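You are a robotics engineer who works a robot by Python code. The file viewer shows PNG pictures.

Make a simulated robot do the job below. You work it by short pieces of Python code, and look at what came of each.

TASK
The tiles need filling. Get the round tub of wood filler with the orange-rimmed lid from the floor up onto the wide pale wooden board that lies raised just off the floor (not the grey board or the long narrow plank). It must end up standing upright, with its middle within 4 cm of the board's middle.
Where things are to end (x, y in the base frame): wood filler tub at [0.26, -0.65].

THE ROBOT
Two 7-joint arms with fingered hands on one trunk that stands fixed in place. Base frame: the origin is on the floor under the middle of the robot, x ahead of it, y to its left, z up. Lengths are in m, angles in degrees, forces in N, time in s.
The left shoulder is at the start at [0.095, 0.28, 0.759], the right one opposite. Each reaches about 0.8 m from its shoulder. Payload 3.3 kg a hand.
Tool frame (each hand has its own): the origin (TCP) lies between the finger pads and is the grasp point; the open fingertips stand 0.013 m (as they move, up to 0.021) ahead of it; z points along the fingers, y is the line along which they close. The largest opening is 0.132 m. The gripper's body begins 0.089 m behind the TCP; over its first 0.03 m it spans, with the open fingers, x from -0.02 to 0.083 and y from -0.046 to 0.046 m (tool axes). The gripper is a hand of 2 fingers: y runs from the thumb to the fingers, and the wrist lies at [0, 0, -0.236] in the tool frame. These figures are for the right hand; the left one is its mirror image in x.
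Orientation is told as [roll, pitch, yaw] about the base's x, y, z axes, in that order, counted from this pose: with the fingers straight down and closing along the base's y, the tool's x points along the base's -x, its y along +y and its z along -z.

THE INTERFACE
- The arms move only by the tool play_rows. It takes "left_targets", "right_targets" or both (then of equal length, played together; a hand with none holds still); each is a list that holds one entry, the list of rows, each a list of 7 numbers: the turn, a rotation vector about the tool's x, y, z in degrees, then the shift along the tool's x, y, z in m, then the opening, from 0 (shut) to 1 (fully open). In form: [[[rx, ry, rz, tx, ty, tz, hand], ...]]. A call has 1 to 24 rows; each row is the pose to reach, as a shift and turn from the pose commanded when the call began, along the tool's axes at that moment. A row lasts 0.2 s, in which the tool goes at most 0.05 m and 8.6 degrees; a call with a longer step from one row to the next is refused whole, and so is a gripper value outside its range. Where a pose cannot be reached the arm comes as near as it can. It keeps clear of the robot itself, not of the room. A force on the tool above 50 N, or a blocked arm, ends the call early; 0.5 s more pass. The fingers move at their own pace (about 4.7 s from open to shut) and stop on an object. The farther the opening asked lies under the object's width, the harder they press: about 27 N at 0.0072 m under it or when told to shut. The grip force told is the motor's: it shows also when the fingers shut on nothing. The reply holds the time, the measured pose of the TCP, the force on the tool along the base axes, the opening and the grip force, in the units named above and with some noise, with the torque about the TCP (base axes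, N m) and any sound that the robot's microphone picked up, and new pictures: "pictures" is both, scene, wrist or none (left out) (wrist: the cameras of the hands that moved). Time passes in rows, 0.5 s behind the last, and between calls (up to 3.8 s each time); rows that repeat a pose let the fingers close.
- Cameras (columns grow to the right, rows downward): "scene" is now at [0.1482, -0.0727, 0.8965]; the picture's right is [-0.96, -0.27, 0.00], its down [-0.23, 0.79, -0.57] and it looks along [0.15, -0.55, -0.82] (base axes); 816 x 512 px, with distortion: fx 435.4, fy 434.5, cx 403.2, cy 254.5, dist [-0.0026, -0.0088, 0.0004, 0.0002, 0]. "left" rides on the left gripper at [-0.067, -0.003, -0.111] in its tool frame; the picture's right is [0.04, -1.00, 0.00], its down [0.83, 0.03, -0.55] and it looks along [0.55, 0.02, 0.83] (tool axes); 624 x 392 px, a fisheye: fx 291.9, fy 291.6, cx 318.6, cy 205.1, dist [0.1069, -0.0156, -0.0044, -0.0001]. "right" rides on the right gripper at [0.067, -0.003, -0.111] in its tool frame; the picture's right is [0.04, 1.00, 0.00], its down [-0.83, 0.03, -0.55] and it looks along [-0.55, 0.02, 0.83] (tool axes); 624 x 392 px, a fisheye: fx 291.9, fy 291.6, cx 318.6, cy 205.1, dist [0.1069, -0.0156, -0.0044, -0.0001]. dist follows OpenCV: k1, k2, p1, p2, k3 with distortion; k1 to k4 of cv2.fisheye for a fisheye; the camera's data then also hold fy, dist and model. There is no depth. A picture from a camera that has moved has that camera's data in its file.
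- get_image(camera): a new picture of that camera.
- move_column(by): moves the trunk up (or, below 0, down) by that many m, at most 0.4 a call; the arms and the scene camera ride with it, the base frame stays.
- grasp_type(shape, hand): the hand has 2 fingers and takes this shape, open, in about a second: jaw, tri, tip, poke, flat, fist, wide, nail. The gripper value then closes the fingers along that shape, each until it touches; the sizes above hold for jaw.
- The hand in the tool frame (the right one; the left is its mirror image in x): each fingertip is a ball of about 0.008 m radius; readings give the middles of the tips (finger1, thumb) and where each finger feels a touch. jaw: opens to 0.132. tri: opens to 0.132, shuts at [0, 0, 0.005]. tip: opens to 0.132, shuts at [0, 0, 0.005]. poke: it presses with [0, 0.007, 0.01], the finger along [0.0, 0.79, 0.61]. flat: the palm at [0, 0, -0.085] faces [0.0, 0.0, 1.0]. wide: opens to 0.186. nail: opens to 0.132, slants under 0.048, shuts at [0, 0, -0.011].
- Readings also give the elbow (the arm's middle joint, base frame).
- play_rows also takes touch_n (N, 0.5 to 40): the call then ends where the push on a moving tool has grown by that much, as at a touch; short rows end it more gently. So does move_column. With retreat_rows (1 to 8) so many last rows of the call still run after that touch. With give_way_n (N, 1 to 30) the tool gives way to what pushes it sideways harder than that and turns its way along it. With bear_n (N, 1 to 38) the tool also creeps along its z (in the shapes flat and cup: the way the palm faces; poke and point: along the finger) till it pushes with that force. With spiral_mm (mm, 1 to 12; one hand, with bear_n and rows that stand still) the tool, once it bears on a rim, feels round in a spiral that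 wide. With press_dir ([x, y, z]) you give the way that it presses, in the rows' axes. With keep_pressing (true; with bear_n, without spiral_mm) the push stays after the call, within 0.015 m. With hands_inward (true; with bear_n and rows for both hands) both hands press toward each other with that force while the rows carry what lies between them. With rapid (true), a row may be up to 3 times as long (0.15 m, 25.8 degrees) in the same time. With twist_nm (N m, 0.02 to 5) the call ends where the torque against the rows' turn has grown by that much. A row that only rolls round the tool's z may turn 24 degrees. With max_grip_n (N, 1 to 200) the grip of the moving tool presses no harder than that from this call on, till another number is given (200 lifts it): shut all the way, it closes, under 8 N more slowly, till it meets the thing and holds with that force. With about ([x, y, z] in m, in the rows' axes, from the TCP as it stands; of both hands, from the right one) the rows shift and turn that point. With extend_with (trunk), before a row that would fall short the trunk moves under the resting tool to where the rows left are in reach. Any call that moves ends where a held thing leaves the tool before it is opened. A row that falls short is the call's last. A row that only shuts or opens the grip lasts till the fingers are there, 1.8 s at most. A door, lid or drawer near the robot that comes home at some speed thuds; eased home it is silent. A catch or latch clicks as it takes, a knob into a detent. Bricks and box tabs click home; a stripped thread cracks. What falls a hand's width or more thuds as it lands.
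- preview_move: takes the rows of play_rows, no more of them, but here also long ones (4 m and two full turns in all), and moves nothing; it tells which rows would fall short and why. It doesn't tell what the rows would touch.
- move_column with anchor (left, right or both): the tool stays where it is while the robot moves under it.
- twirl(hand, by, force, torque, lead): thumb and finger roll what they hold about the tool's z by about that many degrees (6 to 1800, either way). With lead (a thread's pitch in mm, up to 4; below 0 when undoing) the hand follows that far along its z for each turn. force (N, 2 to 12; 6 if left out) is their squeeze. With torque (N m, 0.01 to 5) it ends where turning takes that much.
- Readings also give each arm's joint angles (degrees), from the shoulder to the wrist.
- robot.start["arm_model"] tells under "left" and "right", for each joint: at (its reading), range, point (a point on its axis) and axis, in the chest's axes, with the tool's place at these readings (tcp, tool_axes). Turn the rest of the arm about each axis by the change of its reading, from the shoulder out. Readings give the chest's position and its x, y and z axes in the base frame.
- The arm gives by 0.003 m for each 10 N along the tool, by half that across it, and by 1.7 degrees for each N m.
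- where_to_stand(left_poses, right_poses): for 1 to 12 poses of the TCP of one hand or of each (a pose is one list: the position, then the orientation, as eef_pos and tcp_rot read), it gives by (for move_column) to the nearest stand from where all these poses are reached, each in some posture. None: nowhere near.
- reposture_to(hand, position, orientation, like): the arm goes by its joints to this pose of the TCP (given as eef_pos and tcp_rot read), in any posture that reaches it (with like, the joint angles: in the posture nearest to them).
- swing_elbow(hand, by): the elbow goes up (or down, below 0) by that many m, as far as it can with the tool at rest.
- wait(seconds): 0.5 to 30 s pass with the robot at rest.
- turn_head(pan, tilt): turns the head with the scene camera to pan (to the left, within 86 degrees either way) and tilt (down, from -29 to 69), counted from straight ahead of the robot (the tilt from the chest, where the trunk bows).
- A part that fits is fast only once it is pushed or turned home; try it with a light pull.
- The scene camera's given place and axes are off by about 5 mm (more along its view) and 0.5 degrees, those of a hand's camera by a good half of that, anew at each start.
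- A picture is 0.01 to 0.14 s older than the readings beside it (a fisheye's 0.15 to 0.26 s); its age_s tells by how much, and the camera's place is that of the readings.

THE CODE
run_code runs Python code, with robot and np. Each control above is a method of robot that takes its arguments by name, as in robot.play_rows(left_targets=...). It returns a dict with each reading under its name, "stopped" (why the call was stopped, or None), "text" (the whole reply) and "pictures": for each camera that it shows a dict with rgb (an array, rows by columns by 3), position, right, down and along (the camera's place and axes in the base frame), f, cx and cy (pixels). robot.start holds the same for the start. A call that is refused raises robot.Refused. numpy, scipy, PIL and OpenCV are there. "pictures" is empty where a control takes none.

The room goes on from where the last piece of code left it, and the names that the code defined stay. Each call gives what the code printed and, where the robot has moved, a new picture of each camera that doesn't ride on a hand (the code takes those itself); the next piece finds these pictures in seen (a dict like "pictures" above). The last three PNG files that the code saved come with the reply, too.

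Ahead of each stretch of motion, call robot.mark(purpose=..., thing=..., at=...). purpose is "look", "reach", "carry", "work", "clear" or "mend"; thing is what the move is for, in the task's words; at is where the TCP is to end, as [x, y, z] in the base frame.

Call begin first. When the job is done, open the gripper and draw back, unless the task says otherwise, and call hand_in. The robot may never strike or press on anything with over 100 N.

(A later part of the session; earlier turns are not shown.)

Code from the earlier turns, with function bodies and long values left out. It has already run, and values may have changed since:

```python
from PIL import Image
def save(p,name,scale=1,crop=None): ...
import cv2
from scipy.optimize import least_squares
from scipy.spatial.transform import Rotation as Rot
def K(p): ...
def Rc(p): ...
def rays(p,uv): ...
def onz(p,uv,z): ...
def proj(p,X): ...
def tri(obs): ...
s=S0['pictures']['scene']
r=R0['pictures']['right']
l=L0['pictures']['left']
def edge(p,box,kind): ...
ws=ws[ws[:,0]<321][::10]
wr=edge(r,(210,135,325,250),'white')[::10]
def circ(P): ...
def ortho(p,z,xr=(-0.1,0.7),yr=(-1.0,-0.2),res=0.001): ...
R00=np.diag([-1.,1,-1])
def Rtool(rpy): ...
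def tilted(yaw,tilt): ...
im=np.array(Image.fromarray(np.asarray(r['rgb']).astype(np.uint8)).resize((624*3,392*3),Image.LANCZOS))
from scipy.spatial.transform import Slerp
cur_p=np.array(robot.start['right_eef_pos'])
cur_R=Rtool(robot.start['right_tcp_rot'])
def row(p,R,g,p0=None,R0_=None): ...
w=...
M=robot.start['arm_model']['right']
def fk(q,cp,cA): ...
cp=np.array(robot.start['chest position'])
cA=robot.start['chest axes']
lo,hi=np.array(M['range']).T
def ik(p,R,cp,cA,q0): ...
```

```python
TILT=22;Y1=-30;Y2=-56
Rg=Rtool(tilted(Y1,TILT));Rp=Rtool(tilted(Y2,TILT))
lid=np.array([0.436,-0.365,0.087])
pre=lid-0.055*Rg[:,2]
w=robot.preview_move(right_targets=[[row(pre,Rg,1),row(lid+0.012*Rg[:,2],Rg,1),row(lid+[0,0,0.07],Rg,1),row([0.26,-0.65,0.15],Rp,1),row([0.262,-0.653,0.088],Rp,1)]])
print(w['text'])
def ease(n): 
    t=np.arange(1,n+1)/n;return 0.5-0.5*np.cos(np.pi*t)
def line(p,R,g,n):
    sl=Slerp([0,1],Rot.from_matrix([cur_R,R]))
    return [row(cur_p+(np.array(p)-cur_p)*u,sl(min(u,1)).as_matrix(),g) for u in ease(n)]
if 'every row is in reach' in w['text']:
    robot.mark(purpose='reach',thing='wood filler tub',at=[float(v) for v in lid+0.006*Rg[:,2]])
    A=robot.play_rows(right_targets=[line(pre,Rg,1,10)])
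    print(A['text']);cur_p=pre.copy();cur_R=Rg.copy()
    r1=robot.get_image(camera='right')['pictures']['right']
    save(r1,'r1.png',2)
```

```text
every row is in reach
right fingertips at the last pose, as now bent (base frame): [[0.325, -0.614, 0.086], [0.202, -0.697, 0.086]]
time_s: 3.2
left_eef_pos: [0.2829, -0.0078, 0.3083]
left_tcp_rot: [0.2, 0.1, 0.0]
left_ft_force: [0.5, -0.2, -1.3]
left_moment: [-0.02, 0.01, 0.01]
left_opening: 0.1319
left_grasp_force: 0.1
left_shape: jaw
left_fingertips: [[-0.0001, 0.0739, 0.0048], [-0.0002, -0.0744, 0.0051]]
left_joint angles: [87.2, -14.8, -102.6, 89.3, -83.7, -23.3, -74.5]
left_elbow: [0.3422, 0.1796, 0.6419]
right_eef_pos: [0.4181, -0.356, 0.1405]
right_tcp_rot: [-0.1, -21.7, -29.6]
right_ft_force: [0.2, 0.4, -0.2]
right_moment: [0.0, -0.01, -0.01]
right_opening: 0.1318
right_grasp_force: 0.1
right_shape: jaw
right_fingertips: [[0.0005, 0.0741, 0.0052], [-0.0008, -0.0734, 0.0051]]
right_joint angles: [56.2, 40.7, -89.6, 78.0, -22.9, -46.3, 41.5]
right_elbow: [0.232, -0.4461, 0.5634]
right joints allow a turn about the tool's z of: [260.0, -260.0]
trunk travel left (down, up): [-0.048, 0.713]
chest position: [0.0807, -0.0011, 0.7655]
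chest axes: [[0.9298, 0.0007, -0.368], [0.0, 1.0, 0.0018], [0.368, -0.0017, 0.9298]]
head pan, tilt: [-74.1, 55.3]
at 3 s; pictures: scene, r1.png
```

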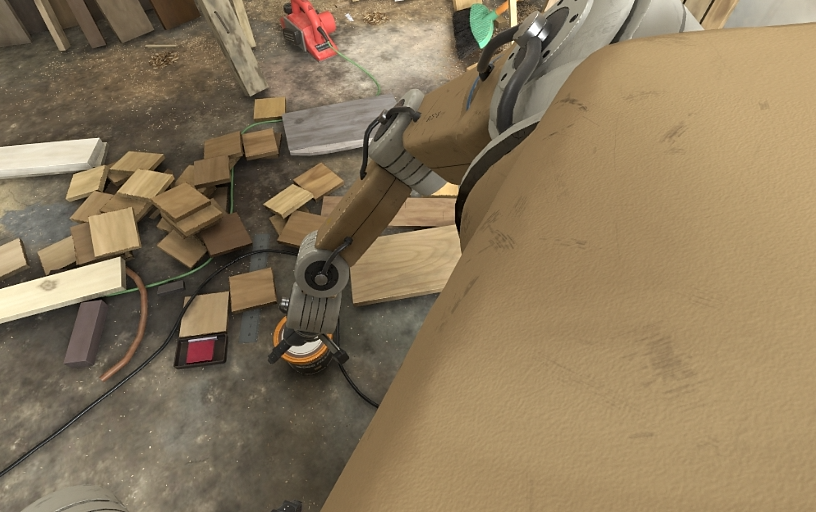

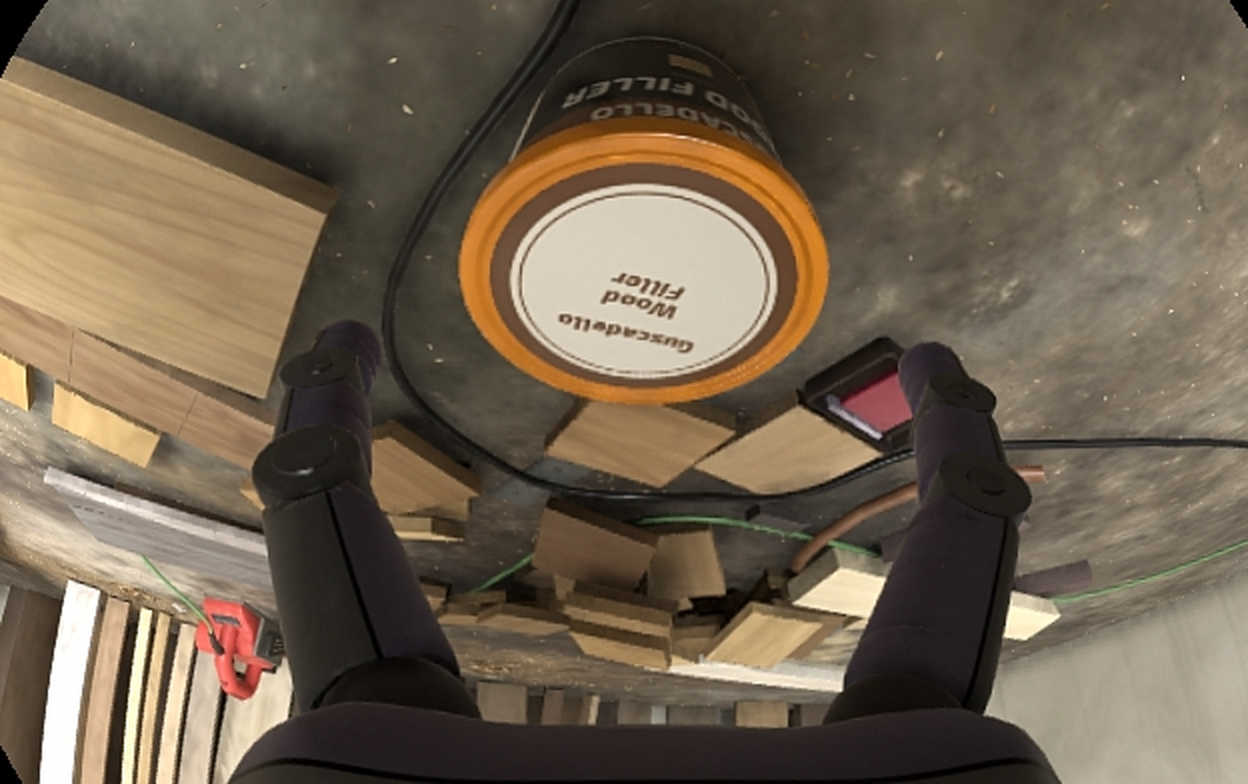

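```python
print(pre,A['right_eef_pos'],r1['position'])
s1=seen['scene']
w1=edge(r1,(225,50,420,205),'white')[::10]
o1=edge(r1,(225,50,420,205),'or')[::10]
o1=o1[(o1[:,1]>120)&(o1[:,1]<195)]
for z in (0.075,0.08,0.085,0.09,0.095):
    print(z,circ(onz(s,ws,z)),circ(onz(r,wr,z)),circ(onz(r1,w1,z)),circ(onz(r1,o1,z)))
b1=(np.array([[545,88],[570,62],[605,44],[650,37],[700,47],[730,68],[748,90]])+.5)/2-.5
print('bottom',circ(onz(r1,b1,0.002)))
print('corner near',tri([(r,(188,149)),(r1,(163.5,106.5)),(s1,(353,303))]))
print('corner far',tri([(r,(115.2,187.7)),(r1,(132,199)),]))
print('corner near low',tri([(r,(191.7,144.5)),(r1,(168.5,95))]))
save(r1,'b.png',5,(140,0,500,220))
save(s1,'a.png',5,(250,210,470,400))
```

```text
[ 0.4182 -0.3547  0.138 ] [0.4181, -0.356, 0.1405] [ 0.329  -0.3061  0.2176]
0.075 [ 0.4421 -0.3707  0.0428  0.0002] [ 0.4425 -0.3664  0.0427  0.0003] [ 0.4507 -0.3706  0.0444  0.0001] [ 0.4509 -0.3706  0.0618  0.0001]
0.08 [ 0.4403 -0.3689  0.0425  0.0002] [ 0.4391 -0.3654  0.042   0.0003] [ 0.4464 -0.3683  0.0429  0.0001] [ 0.4466 -0.3684  0.0596  0.0001]
0.085 [ 0.4385 -0.3671  0.0423  0.0002] [ 0.4357 -0.3644  0.0414  0.0003] [ 0.4422 -0.366   0.0413  0.0001] [ 0.4423 -0.3661  0.0575  0.0001]
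0.09 [ 0.4367 -0.3653  0.042   0.0002] [ 0.4324 -0.3634  0.0408  0.0002] [ 0.4379 -0.3638  0.0397  0.0001] [ 0.438  -0.3638  0.0553  0.0001]
0.095 [ 0.4349 -0.3635  0.0417  0.0002] [ 0.429  -0.3624  0.0401  0.0002] [ 0.4336 -0.3615  0.0382  0.0001] [ 0.4338 -0.3616  0.0531  0.0001]
bottom [ 0.4394 -0.364   0.0471  0.0002]
corner near (array([ 0.3852, -0.4927,  0.0176]), [array([-1.4,  1.1]), array([-2.2, -3.6]), array([-1.2,  0.4])])
corner far (array([ 0.455 , -0.6439,  0.0233]), [array([0.1, 1.4]), array([-1. , -1.6])])
corner near low (array([ 0.3843, -0.4903,  0.0041]), [array([-0.5,  1.7]), array([-0.7, -3. ])])
at 3 s; pictures: b.png, a.png
```

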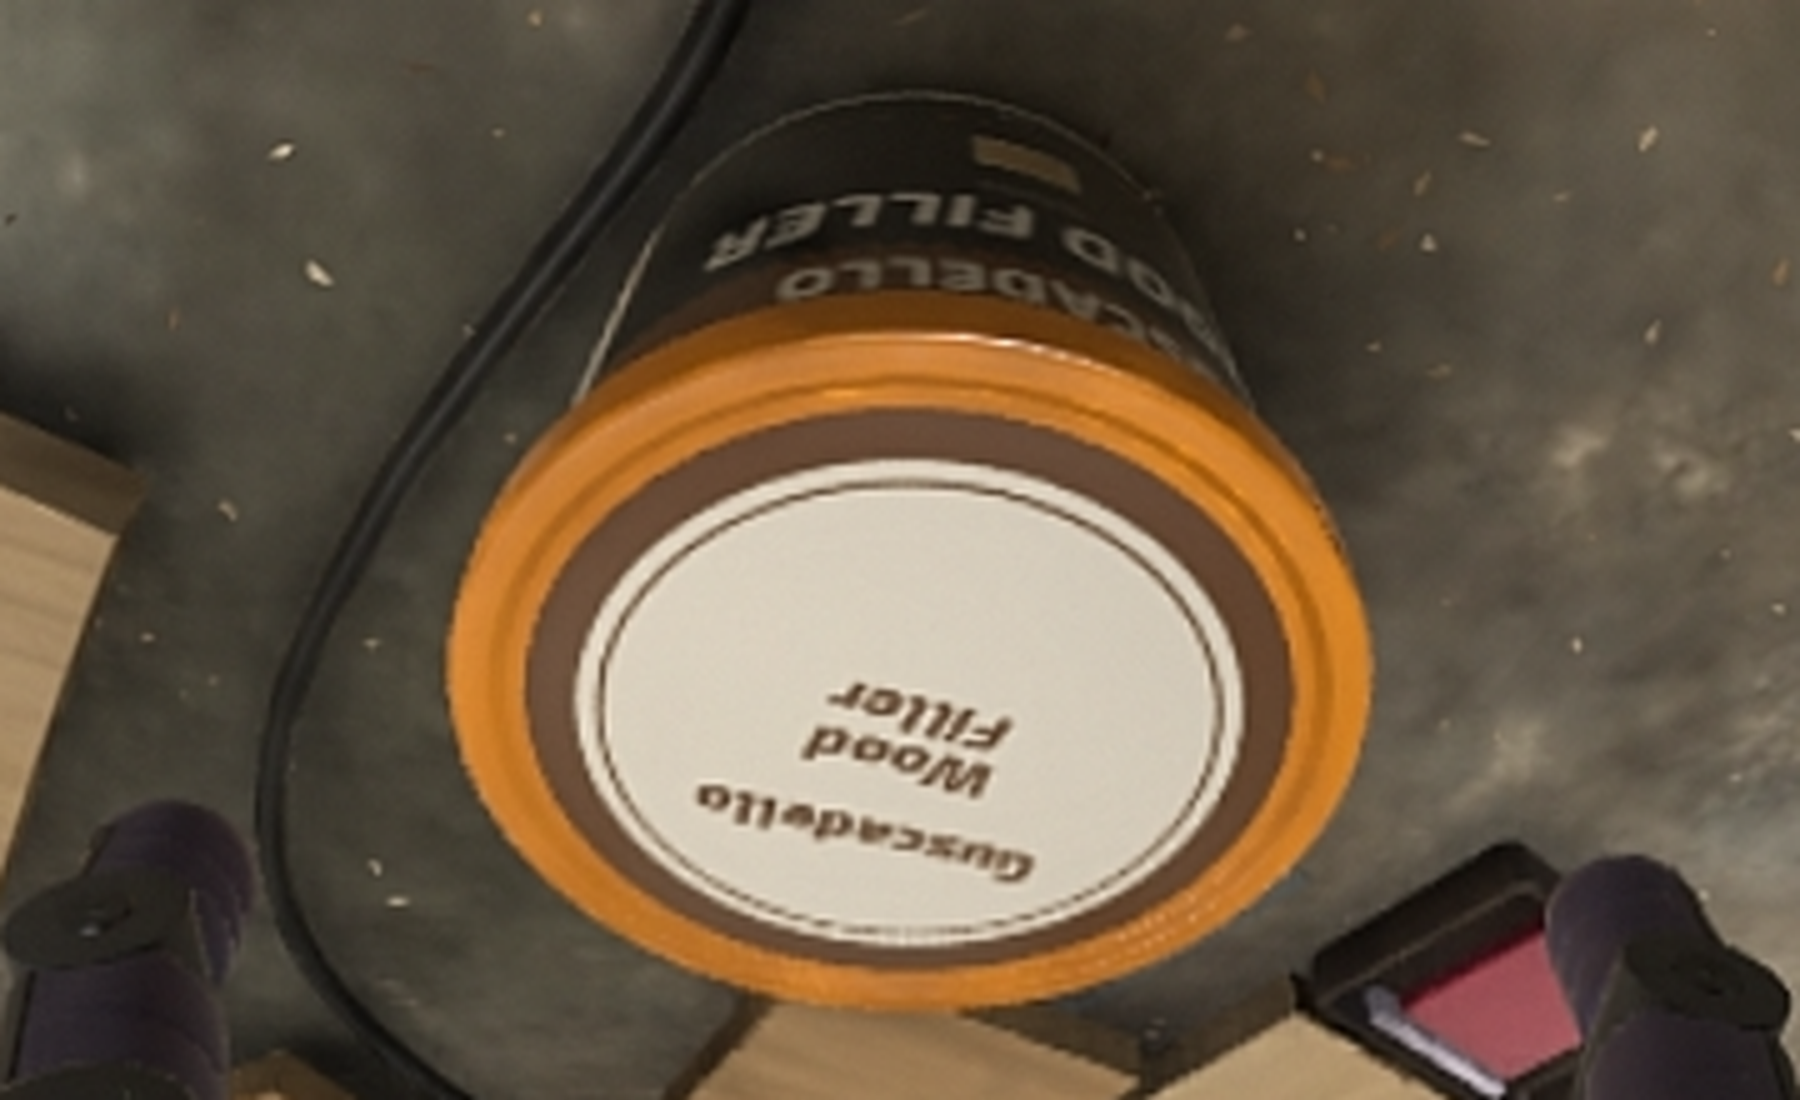

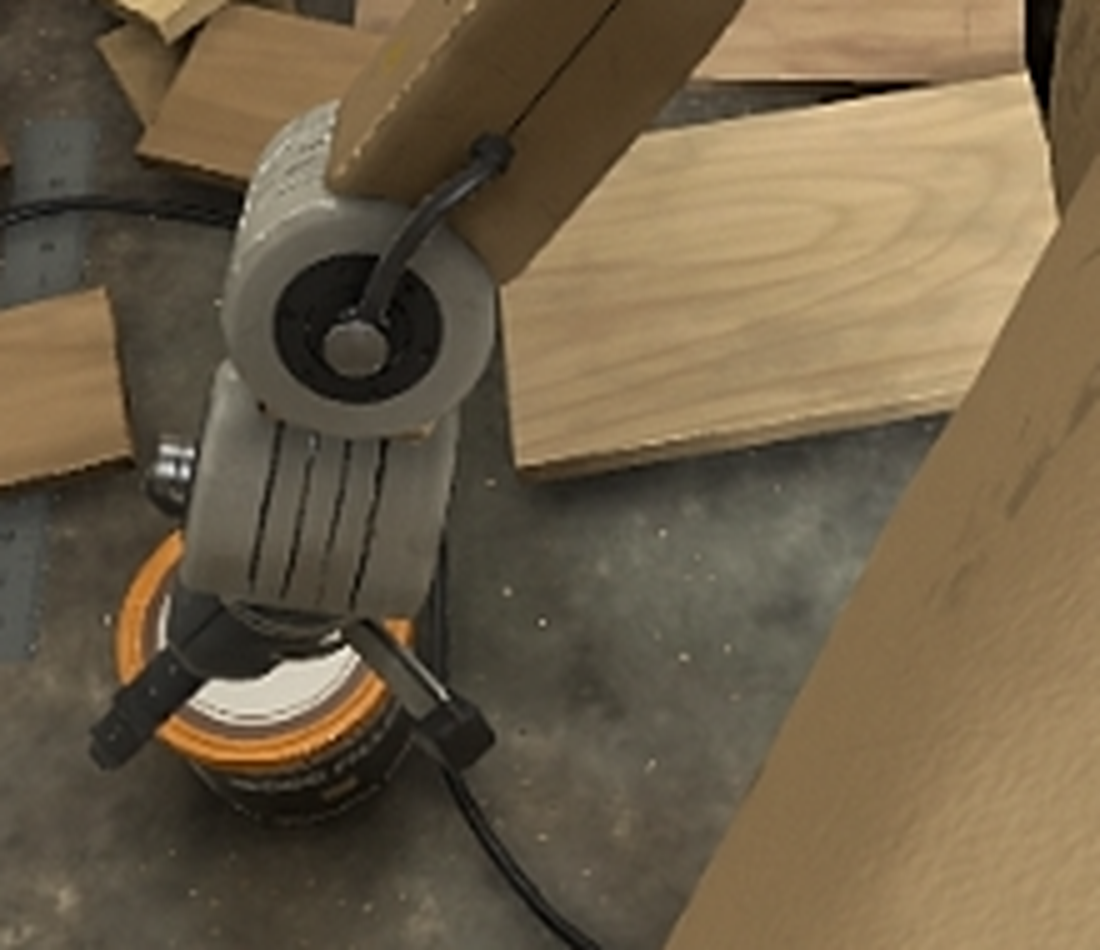

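```python
r2=robot.get_image(camera='right')['pictures']['right']
print(r2['position'],r1['position'],r2['along'],r1['along'])
w2=edge(r2,(225,50,420,205),'white')[::10]
o2=edge(r2,(222,50,423,210),'or')[::10];o2=o2[(o2[:,1]>120)&(o2[:,1]<192)]
for z in (0.08,0.085,0.09):
    print(z,circ(onz(s,ws,z)),circ(onz(r,wr,z)),circ(onz(r1,w1,z)),circ(onz(r2,w2,z)),circ(onz(r2,o2,z)))
Image.fromarray(np.hstack([ortho(p,0.0,(0.2,0.65),(-0.55,-0.15),0.0007) for p in (s1,r,r2)])).save('o.png')
a=Image.fromarray(np.asarray(r['rgb']).astype(np.uint8))
Image.fromarray(np.hstack([np.array(a.crop(b).resize((800,800),Image.BICUBIC)) for b in ((125,150,205,230),(435,160,515,240))])).save('b.png')
```

```text
[ 0.329  -0.3061  0.2176] [ 0.329  -0.3061  0.2176] [ 0.723  -0.389  -0.5709] [ 0.723  -0.389  -0.5709]
0.08 [ 0.4403 -0.3689  0.0425  0.0002] [ 0.4391 -0.3654  0.042   0.0003] [ 0.4464 -0.3683  0.0429  0.0001] [ 0.4464 -0.3683  0.0429  0.0001] [ 0.4467 -0.3684  0.0597  0.0001]
0.085 [ 0.4385 -0.3671  0.0423  0.0002] [ 0.4357 -0.3644  0.0414  0.0003] [ 0.4422 -0.366   0.0413  0.0001] [ 0.4422 -0.366   0.0413  0.0001] [ 0.4424 -0.3661  0.0576  0.0001]
0.09 [ 0.4367 -0.3653  0.042   0.0002] [ 0.4324 -0.3634  0.0408  0.0002] [ 0.4379 -0.3638  0.0397  0.0001] [ 0.4379 -0.3638  0.0397  0.0001] [ 0.4381 -0.3639  0.0554  0.0001]
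at 3 s; pictures: o.png, b.png
```

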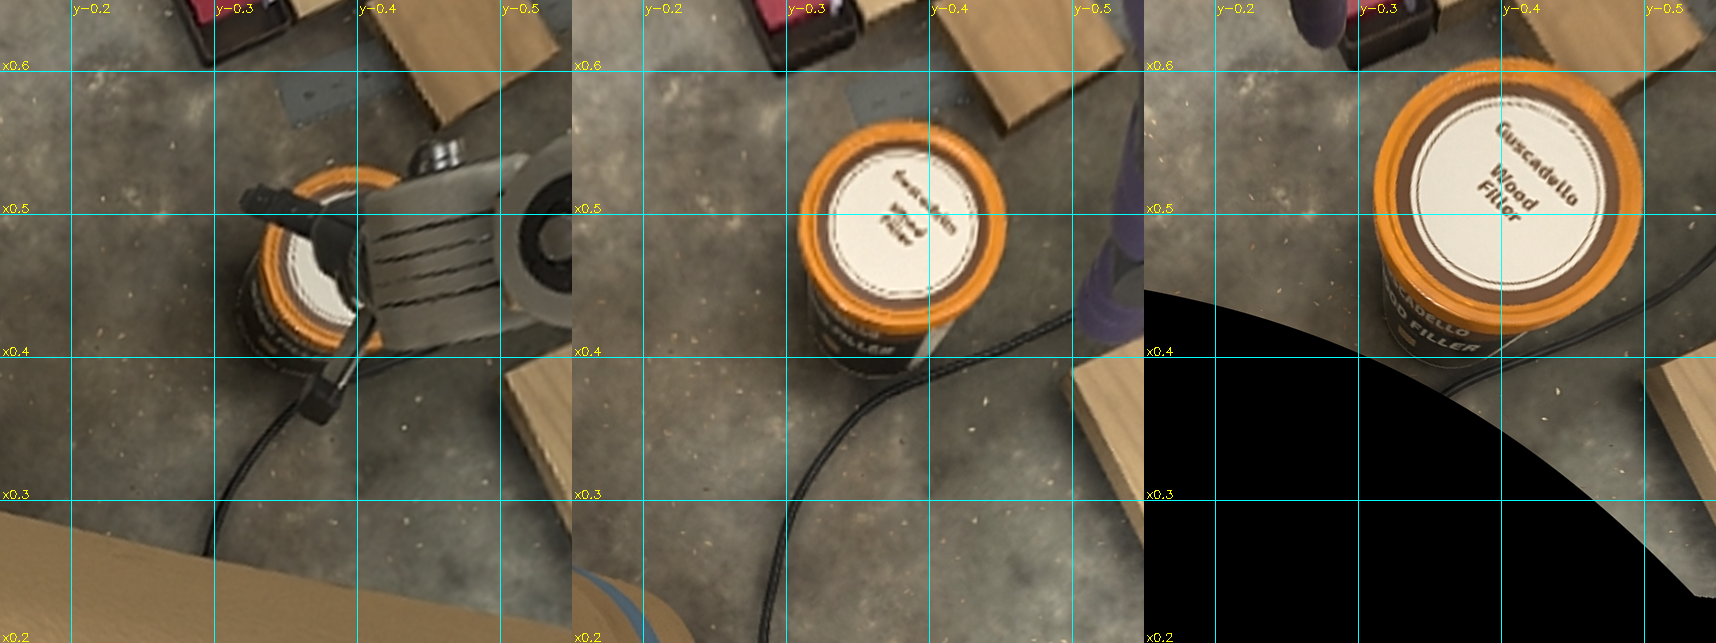

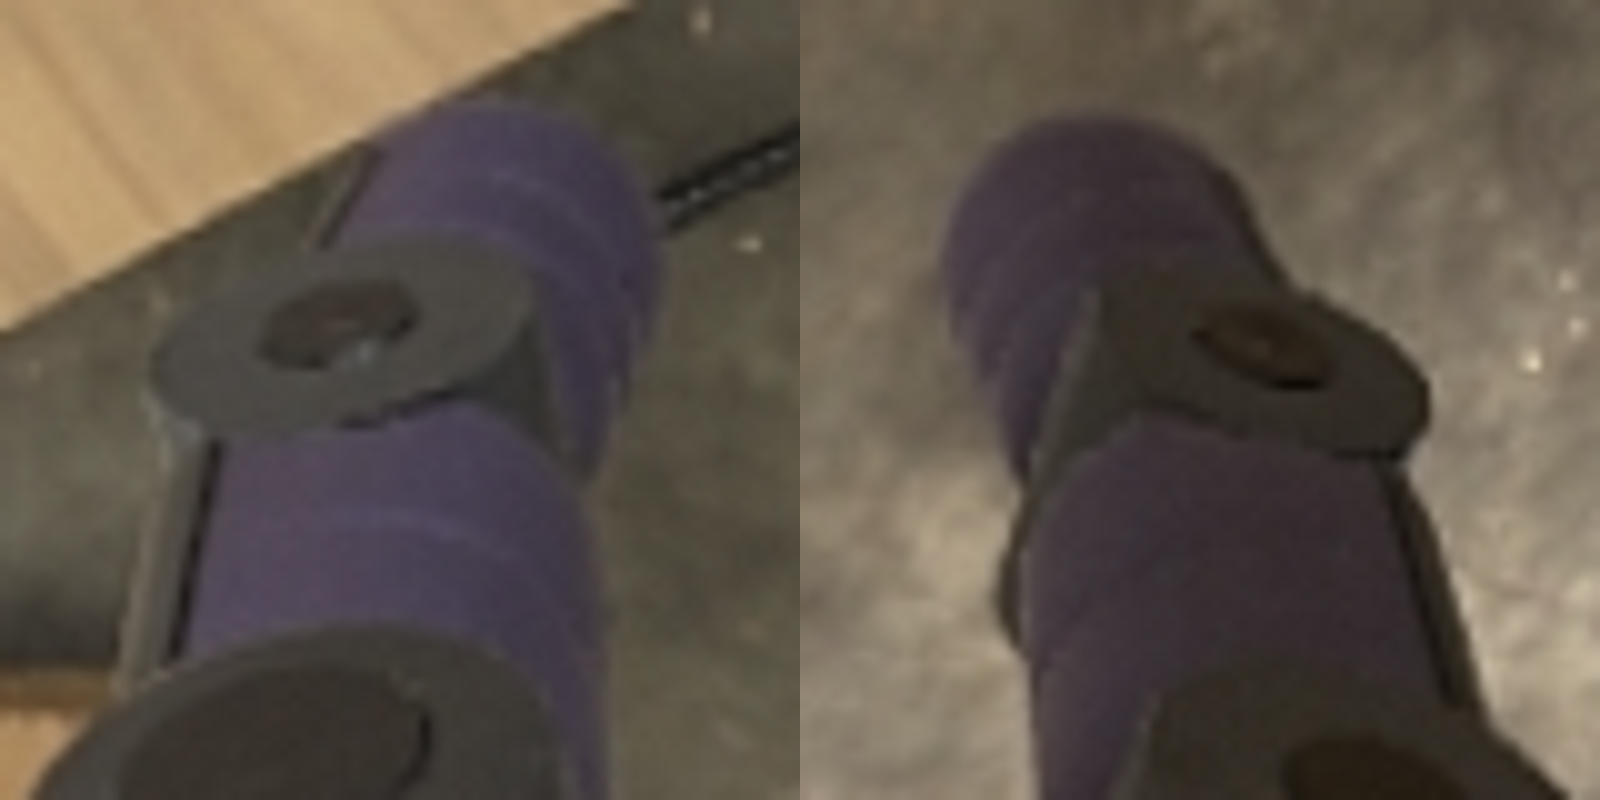

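```python
xr=(0.22,0.6);yr=(-0.56,-0.05);res=0.001
def hp(p):
    g=cv2.cvtColor(ortho(p,0.0,xr,yr,res),cv2.COLOR_RGB2GRAY).astype(np.float32)
    return cv2.GaussianBlur(g,(0,0),1.2)-cv2.GaussianBlur(g,(0,0),6),g
H={k:hp(p) for k,p in (('s',s1),('r',r),('r2',r2))}
cams={'s':s1,'r':r,'r2':r2}
matches=[]
for k in ('s','r2'):
  for i in range(32,H['r'][0].shape[0]-32,20):
    for j in range(32,H['r'][0].shape[1]-32,20):
        T=H['r'][0][i-18:i+19,j-18:j+19]
        if T.std()>6 or H[k][1][i-30:i+31,j-30:j+31].min()<3: continue
        c=cv2.matchTemplate(H[k][0][i-30:i+31,j-30:j+31],T,cv2.TM_CCOEFF_NORMED)
        c=cv2.resize(c,None,fx=5,fy=5,interpolation=cv2.INTER_CUBIC)
        _,mx,_,loc=cv2.minMaxLoc(c)
        if mx>0.75:
            dj,di=(np.array(loc)+.5)/5-.5-12
            X=[xr[1]-i*res,yr[1]-j*res,0];X2=[xr[1]-(i+di)*res,yr[1]-(j+dj)*res,0]
            matches.append((k,proj(r,X)[0],proj(cams[k],X2)[0]))
print({k:sum(m[0]==k for m in matches) for k in ('s','r2')})
def adj(p,e):
    q=dict(p);R=Rc(p);q['position']=np.array(p['position'])+R@e[:3]/1000
    R2=R@Rot.from_rotvec(e[3:],degrees=True).as_matrix();q['right'],q['down'],q['along']=R2.T;return q
tipsW=np.array(robot.start['right_eef_pos'])+np.array(robot.start['right_fingertips'])@Rtool(robot.start['right_tcp_rot']).T
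def F(x,wt):
    C={'s':adj(s1,x[:6]),'r':adj(r,x[6:12]),'r2':adj(r2,x[6:12])};out=[x[:3]/4,x[3:6]/0.4,x[6:9]/2.5,x[9:12]/0.25]
    for k in ('s','r2'):
        a=np.array([m[1] for m in matches if m[0]==k]);b=np.array([m[2] for m in matches if m[0]==k])
        out.append((onz(C['r'],a,0)-onz(C[k],b,0))[:,:2].ravel()/0.002)
    for c,pts in ((adj(s,x[:6]),ws),(C['r'],wr),(C['r2'],w2)):
        P=onz(c,pts,x[14]/1000);out.append((np.hypot(P[:,0]-x[12]/1000,P[:,1]-x[13]/1000)-x[15]/1000)/0.0004/np.sqrt(len(P)))
    out.append((proj(C['r'],tipsW)-[[463.5,185.7],[174,176]]).ravel()*wt)
    return np.concatenate(out)
for wt in (1e-3,0.6):
    o=least_squares(F,np.r_[np.zeros(12),437,-365,87,42],args=(wt,),loss='soft_l1',diff_step=None,x_scale=1.0)
    x=o.x;print(np.round(x,2),o.cost,o.fun[-4:]/wt)
    print('rim',circ(onz(adj(r2,x[6:12]),o2,x[14]/1000)),'bottom',circ(onz(adj(r2,x[6:12]),b1,0.002)))
    print(tri([(adj(r,x[6:12]),(188,149)),(adj(r2,x[6:12]),(163.2,107)),(adj(s1,x[:6]),(353,303))]),tri([(adj(r,x[6:12]),(115.2,187.7)),(adj(r2,x[6:12]),(132,199))]))
```

```text
{'s': 108, 'r2': 25}
[  -1.45   -1.02    3.8     0.07   -0.05   -0.08   -2.19    1.49   -5.62
   -0.44   -0.09   -0.03  439.02 -367.61   89.48   41.86] 35.664992561181045 [4.0758 2.4643 2.8298 3.0968]
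rim [ 0.44   -0.3676  0.058   0.0001] bottom [ 0.439  -0.3666  0.0482  0.0002]
(array([ 0.3839, -0.492 ,  0.027 ]), [array([-0.1,  0.2]), array([-0.7, -0.9]), array([-0.3, -0. ])]) (array([ 0.4542, -0.6468,  0.0302]), [array([0. , 0.2]), array([-0.1, -0.2])])
[  -1.37   -1.14    0.91    0.07   -0.14   -0.04   -0.12    2.54   -6.2
   -0.53   -0.18   -0.08  440.45 -366.31   90.53   41.98] 36.43114216593518 [0.4774 0.0798 0.2387 0.6237]
rim [ 0.4415 -0.3665  0.0582  0.0001] bottom [ 0.4408 -0.3657  0.0484  0.0002]
(array([ 0.385 , -0.4906,  0.0287]), [array([-0.1,  0.2]), array([-0.6, -0.9]), array([-0.3, -0.1])]) (array([ 0.4552, -0.6454,  0.0323]), [array([0. , 0.1]), array([-0.1, -0.2])])
at 3 s; pictures: none, as the robot has not moved
```

```python
EH=np.array([-0.8,2.2,-6.0,-0.5,-0.15,-0.06]);ES=np.array([-1.4,-1.1,2,0.07,-0.1,-0.05])
lid=np.array([0.4402,-0.3666,0.090])
cur_p=np.array(A['right_eef_pos']);cur_R=Rtool(A['right_tcp_rot'])
gp=lid+0.010*cur_R[:,2]
robot.mark(purpose='reach',thing='wood filler tub',at=[float(v) for v in gp])
rows=line(gp,cur_R,1,6)+[row(gp,cur_R,0.6)]
B=robot.play_rows(right_targets=[rows]);cur_p=gp.copy()
def show(B): print(B['stopped'],'\n'+'\n'.join(t for t in B['text'].split('\n') if not t.startswith(('left','chest a','head','trunk'))))
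print(gp);show(B)
r3=robot.get_image(camera='right')['pictures']['right'];save(r3,'r3.png',2)
l3=robot.get_image(camera='left')['pictures']['left'];save(l3,'l3.png',6,(500,0,624,90))
```

```text
[ 0.4434 -0.3684  0.0807]
None 
time_s: 6.1
right_eef_pos: [0.4439, -0.3691, 0.0793]
right_tcp_rot: [-0.7, -22.0, -29.6]
right_ft_force: [-1.6, -1.2, 0.2]
right_moment: [-0.12, 0.09, -0.01]
right_opening: 0.1066
right_grasp_force: 26.7
right_shape: jaw
right_fingertips: [[0.0, 0.0593, 0.005], [-0.0003, -0.0633, 0.0052]]
right_touch: [[0.0003, 0.0576, -0.0046], [-0.0008, -0.0583, -0.0064]]
right_joint angles: [54.5, 27.2, -91.2, 47.5, -15.4, -30.8, 34.3]
right_elbow: [0.2436, -0.3869, 0.5327]
right joints allow a turn about the tool's z of: [300.0, -250.0]
chest position: [0.0809, -0.0011, 0.7654]
at 6 s; pictures: scene, r3.png, l3.png
```

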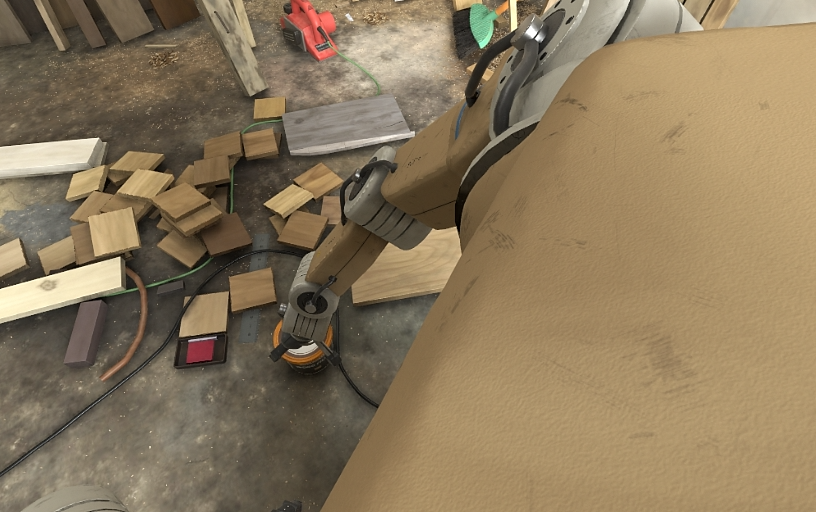

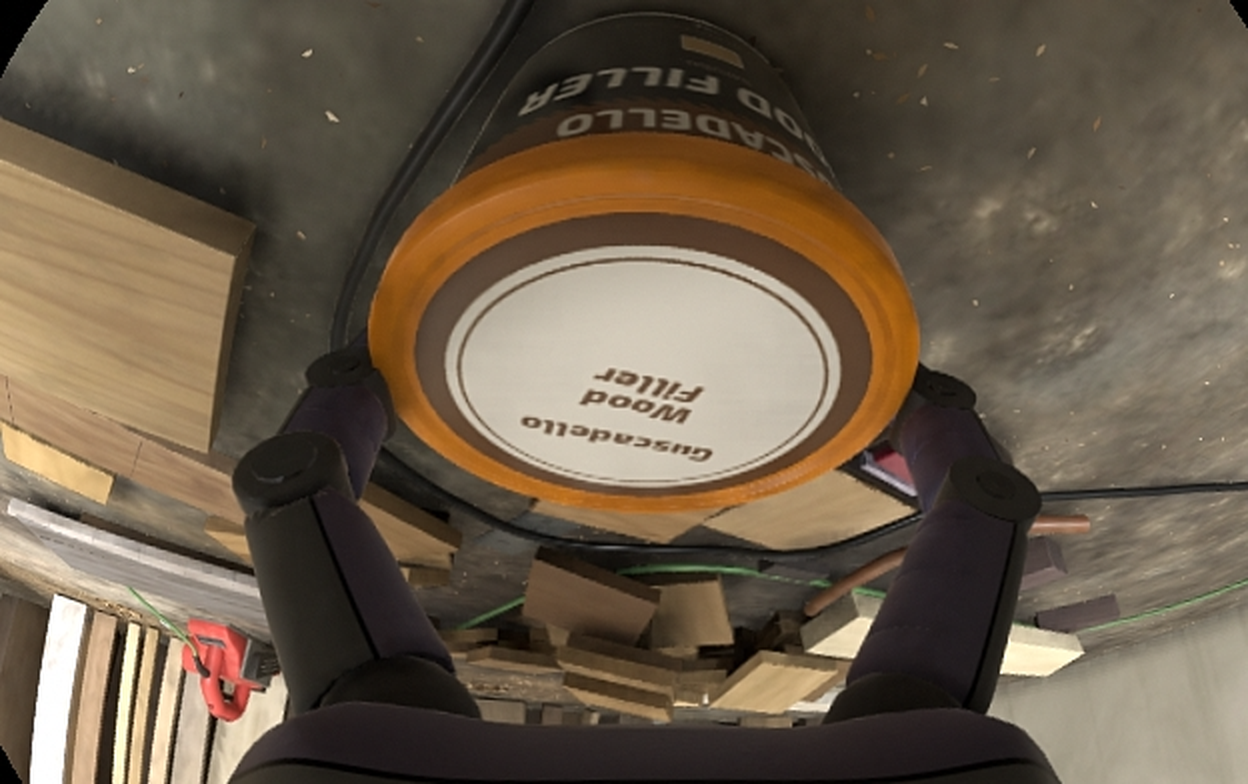

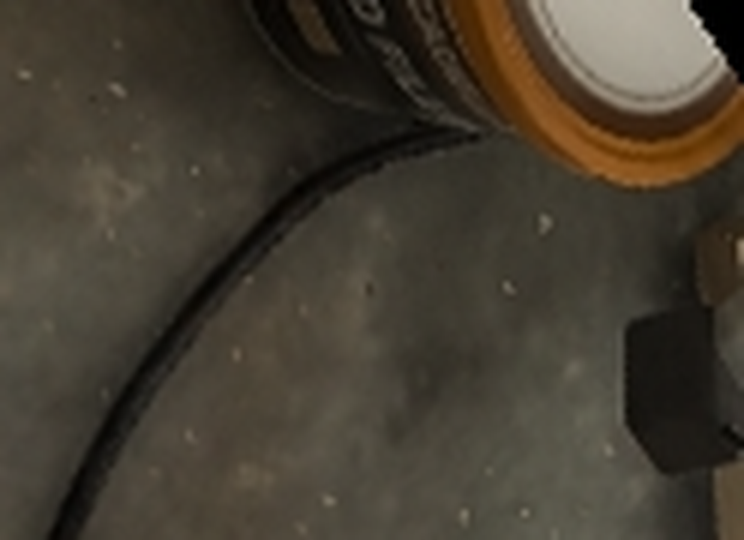

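```python
Rgr=cur_R.copy();off_t=Rgr.T@(gp-lid)
dY=Rot.from_euler('z',-26,degrees=True).as_matrix()
Rpl=dY@Rgr
place=np.array([0.26,-0.65,0.09+0.03])+Rpl@off_t
robot.mark(purpose='carry',thing='wood filler tub',at=[float(v) for v in place])
up=gp+[-0.004,-0.006,0.065]
C=robot.play_rows(right_targets=[line(up,cur_R,0.6,6)]);cur_p=up.copy()
show(C)
r4=robot.get_image(camera='right')['pictures']['right'];save(r4,'r4.png',2)
```

```text
None 
time_s: 7.8
right_eef_pos: [0.4391, -0.3742, 0.145]
right_tcp_rot: [0.0, -22.0, -29.9]
right_ft_force: [0.2, 0.0, 0.1]
right_moment: [0.02, -0.01, 0.0]
right_opening: 0.1062
right_grasp_force: 27.4
right_shape: jaw
right_fingertips: [[0.0, 0.0593, 0.005], [-0.0002, -0.0631, 0.005]]
right_touch: [[0.0, 0.0568, -0.0059], [-0.0004, -0.0585, -0.0083]]
right_joint angles: [58.8, 41.0, -89.6, 74.4, -24.3, -42.3, 41.0]
right_elbow: [0.2391, -0.4517, 0.5709]
right joints allow a turn about the tool's z of: [270.0, -250.0]
chest position: [0.0806, -0.0012, 0.7658]
heard: pop
at 8 s; pictures: scene, r4.png
```

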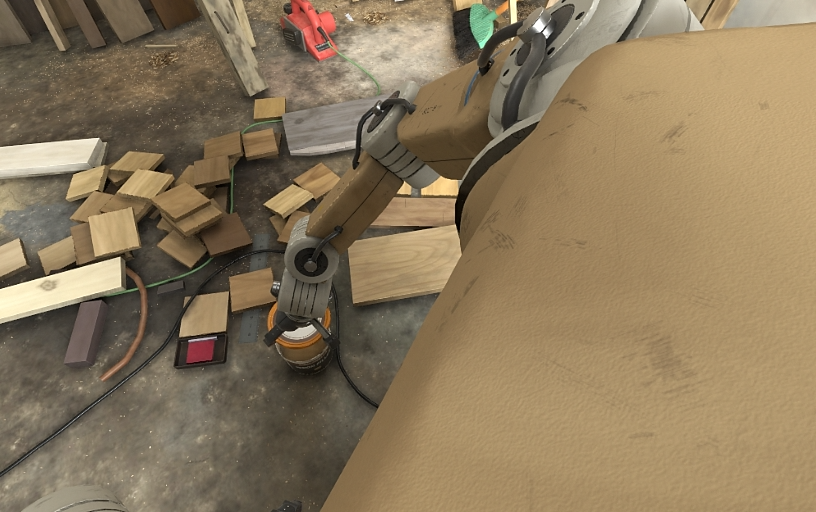

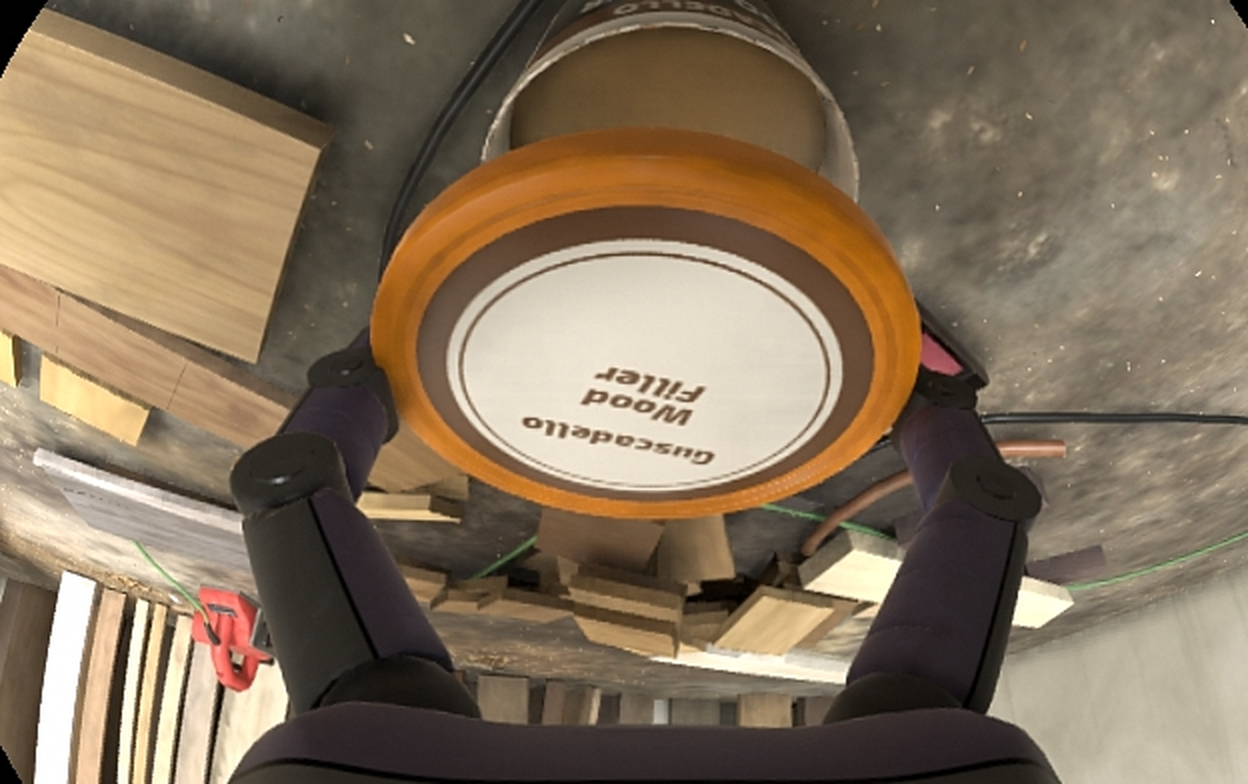

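```python
l4=robot.get_image(camera='left')['pictures']['left']
s4=seen['scene']
save(r4,'b.png',7,(215,0,455,130))
Image.fromarray(np.vstack([np.array(Image.fromarray(np.asarray(p['rgb']).astype(np.uint8)).crop((510,0,624,50)).resize((1140,500),Image.BICUBIC)) for p in (l,l4)])).save('c.png')
Image.fromarray(np.hstack([np.array(Image.fromarray(np.asarray(p['rgb']).astype(np.uint8)).crop((255,290,345,390)).resize((720,800),Image.BICUBIC)) for p in (s,s4)])).save('a.png')
def lidfit(p,pts,Rl=0.04195,x0=None):
    def f(x):
        n=np.array([x[3],x[4],1.]);n/=np.linalg.norm(n);d=rays(p,pts);o=np.array(p['position'])
        P=o+d*(((x[:3]-o)@n)/(d@n))[:,None];return (np.linalg.norm(P-x[:3],axis=1)-Rl)*1000
    o=least_squares(f,np.r_[x0,0,0],loss='soft_l1',f_scale=0.3);return o.x[:3],np.degrees(o.x[3:]),np.std(o.fun)
w3=edge(r3,(200,100,445,260),'white')[::10];w4=edge(r4,(200,105,445,260),'white')[::10]
print(lidfit(adj(r2,EH),w2,x0=lid))
print(lidfit(adj(r3,EH),w3,x0=lid))
print(lidfit(adj(r4,EH),w4,x0=lid+[0,0,.065]))
```

```text
(array([ 0.4408, -0.3667,  0.0898]), array([0.0032, 0.2898]), np.float64(0.09700324487814257))
(array([ 0.4404, -0.3664,  0.0883]), array([0.0342, 0.2262]), np.float64(0.07691949857299459))
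(array([ 0.4363, -0.3714,  0.1557]), array([-2.0499,  0.4353]), np.float64(0.07363888973247905))
at 8 s; pictures: b.png, c.png, a.png
```

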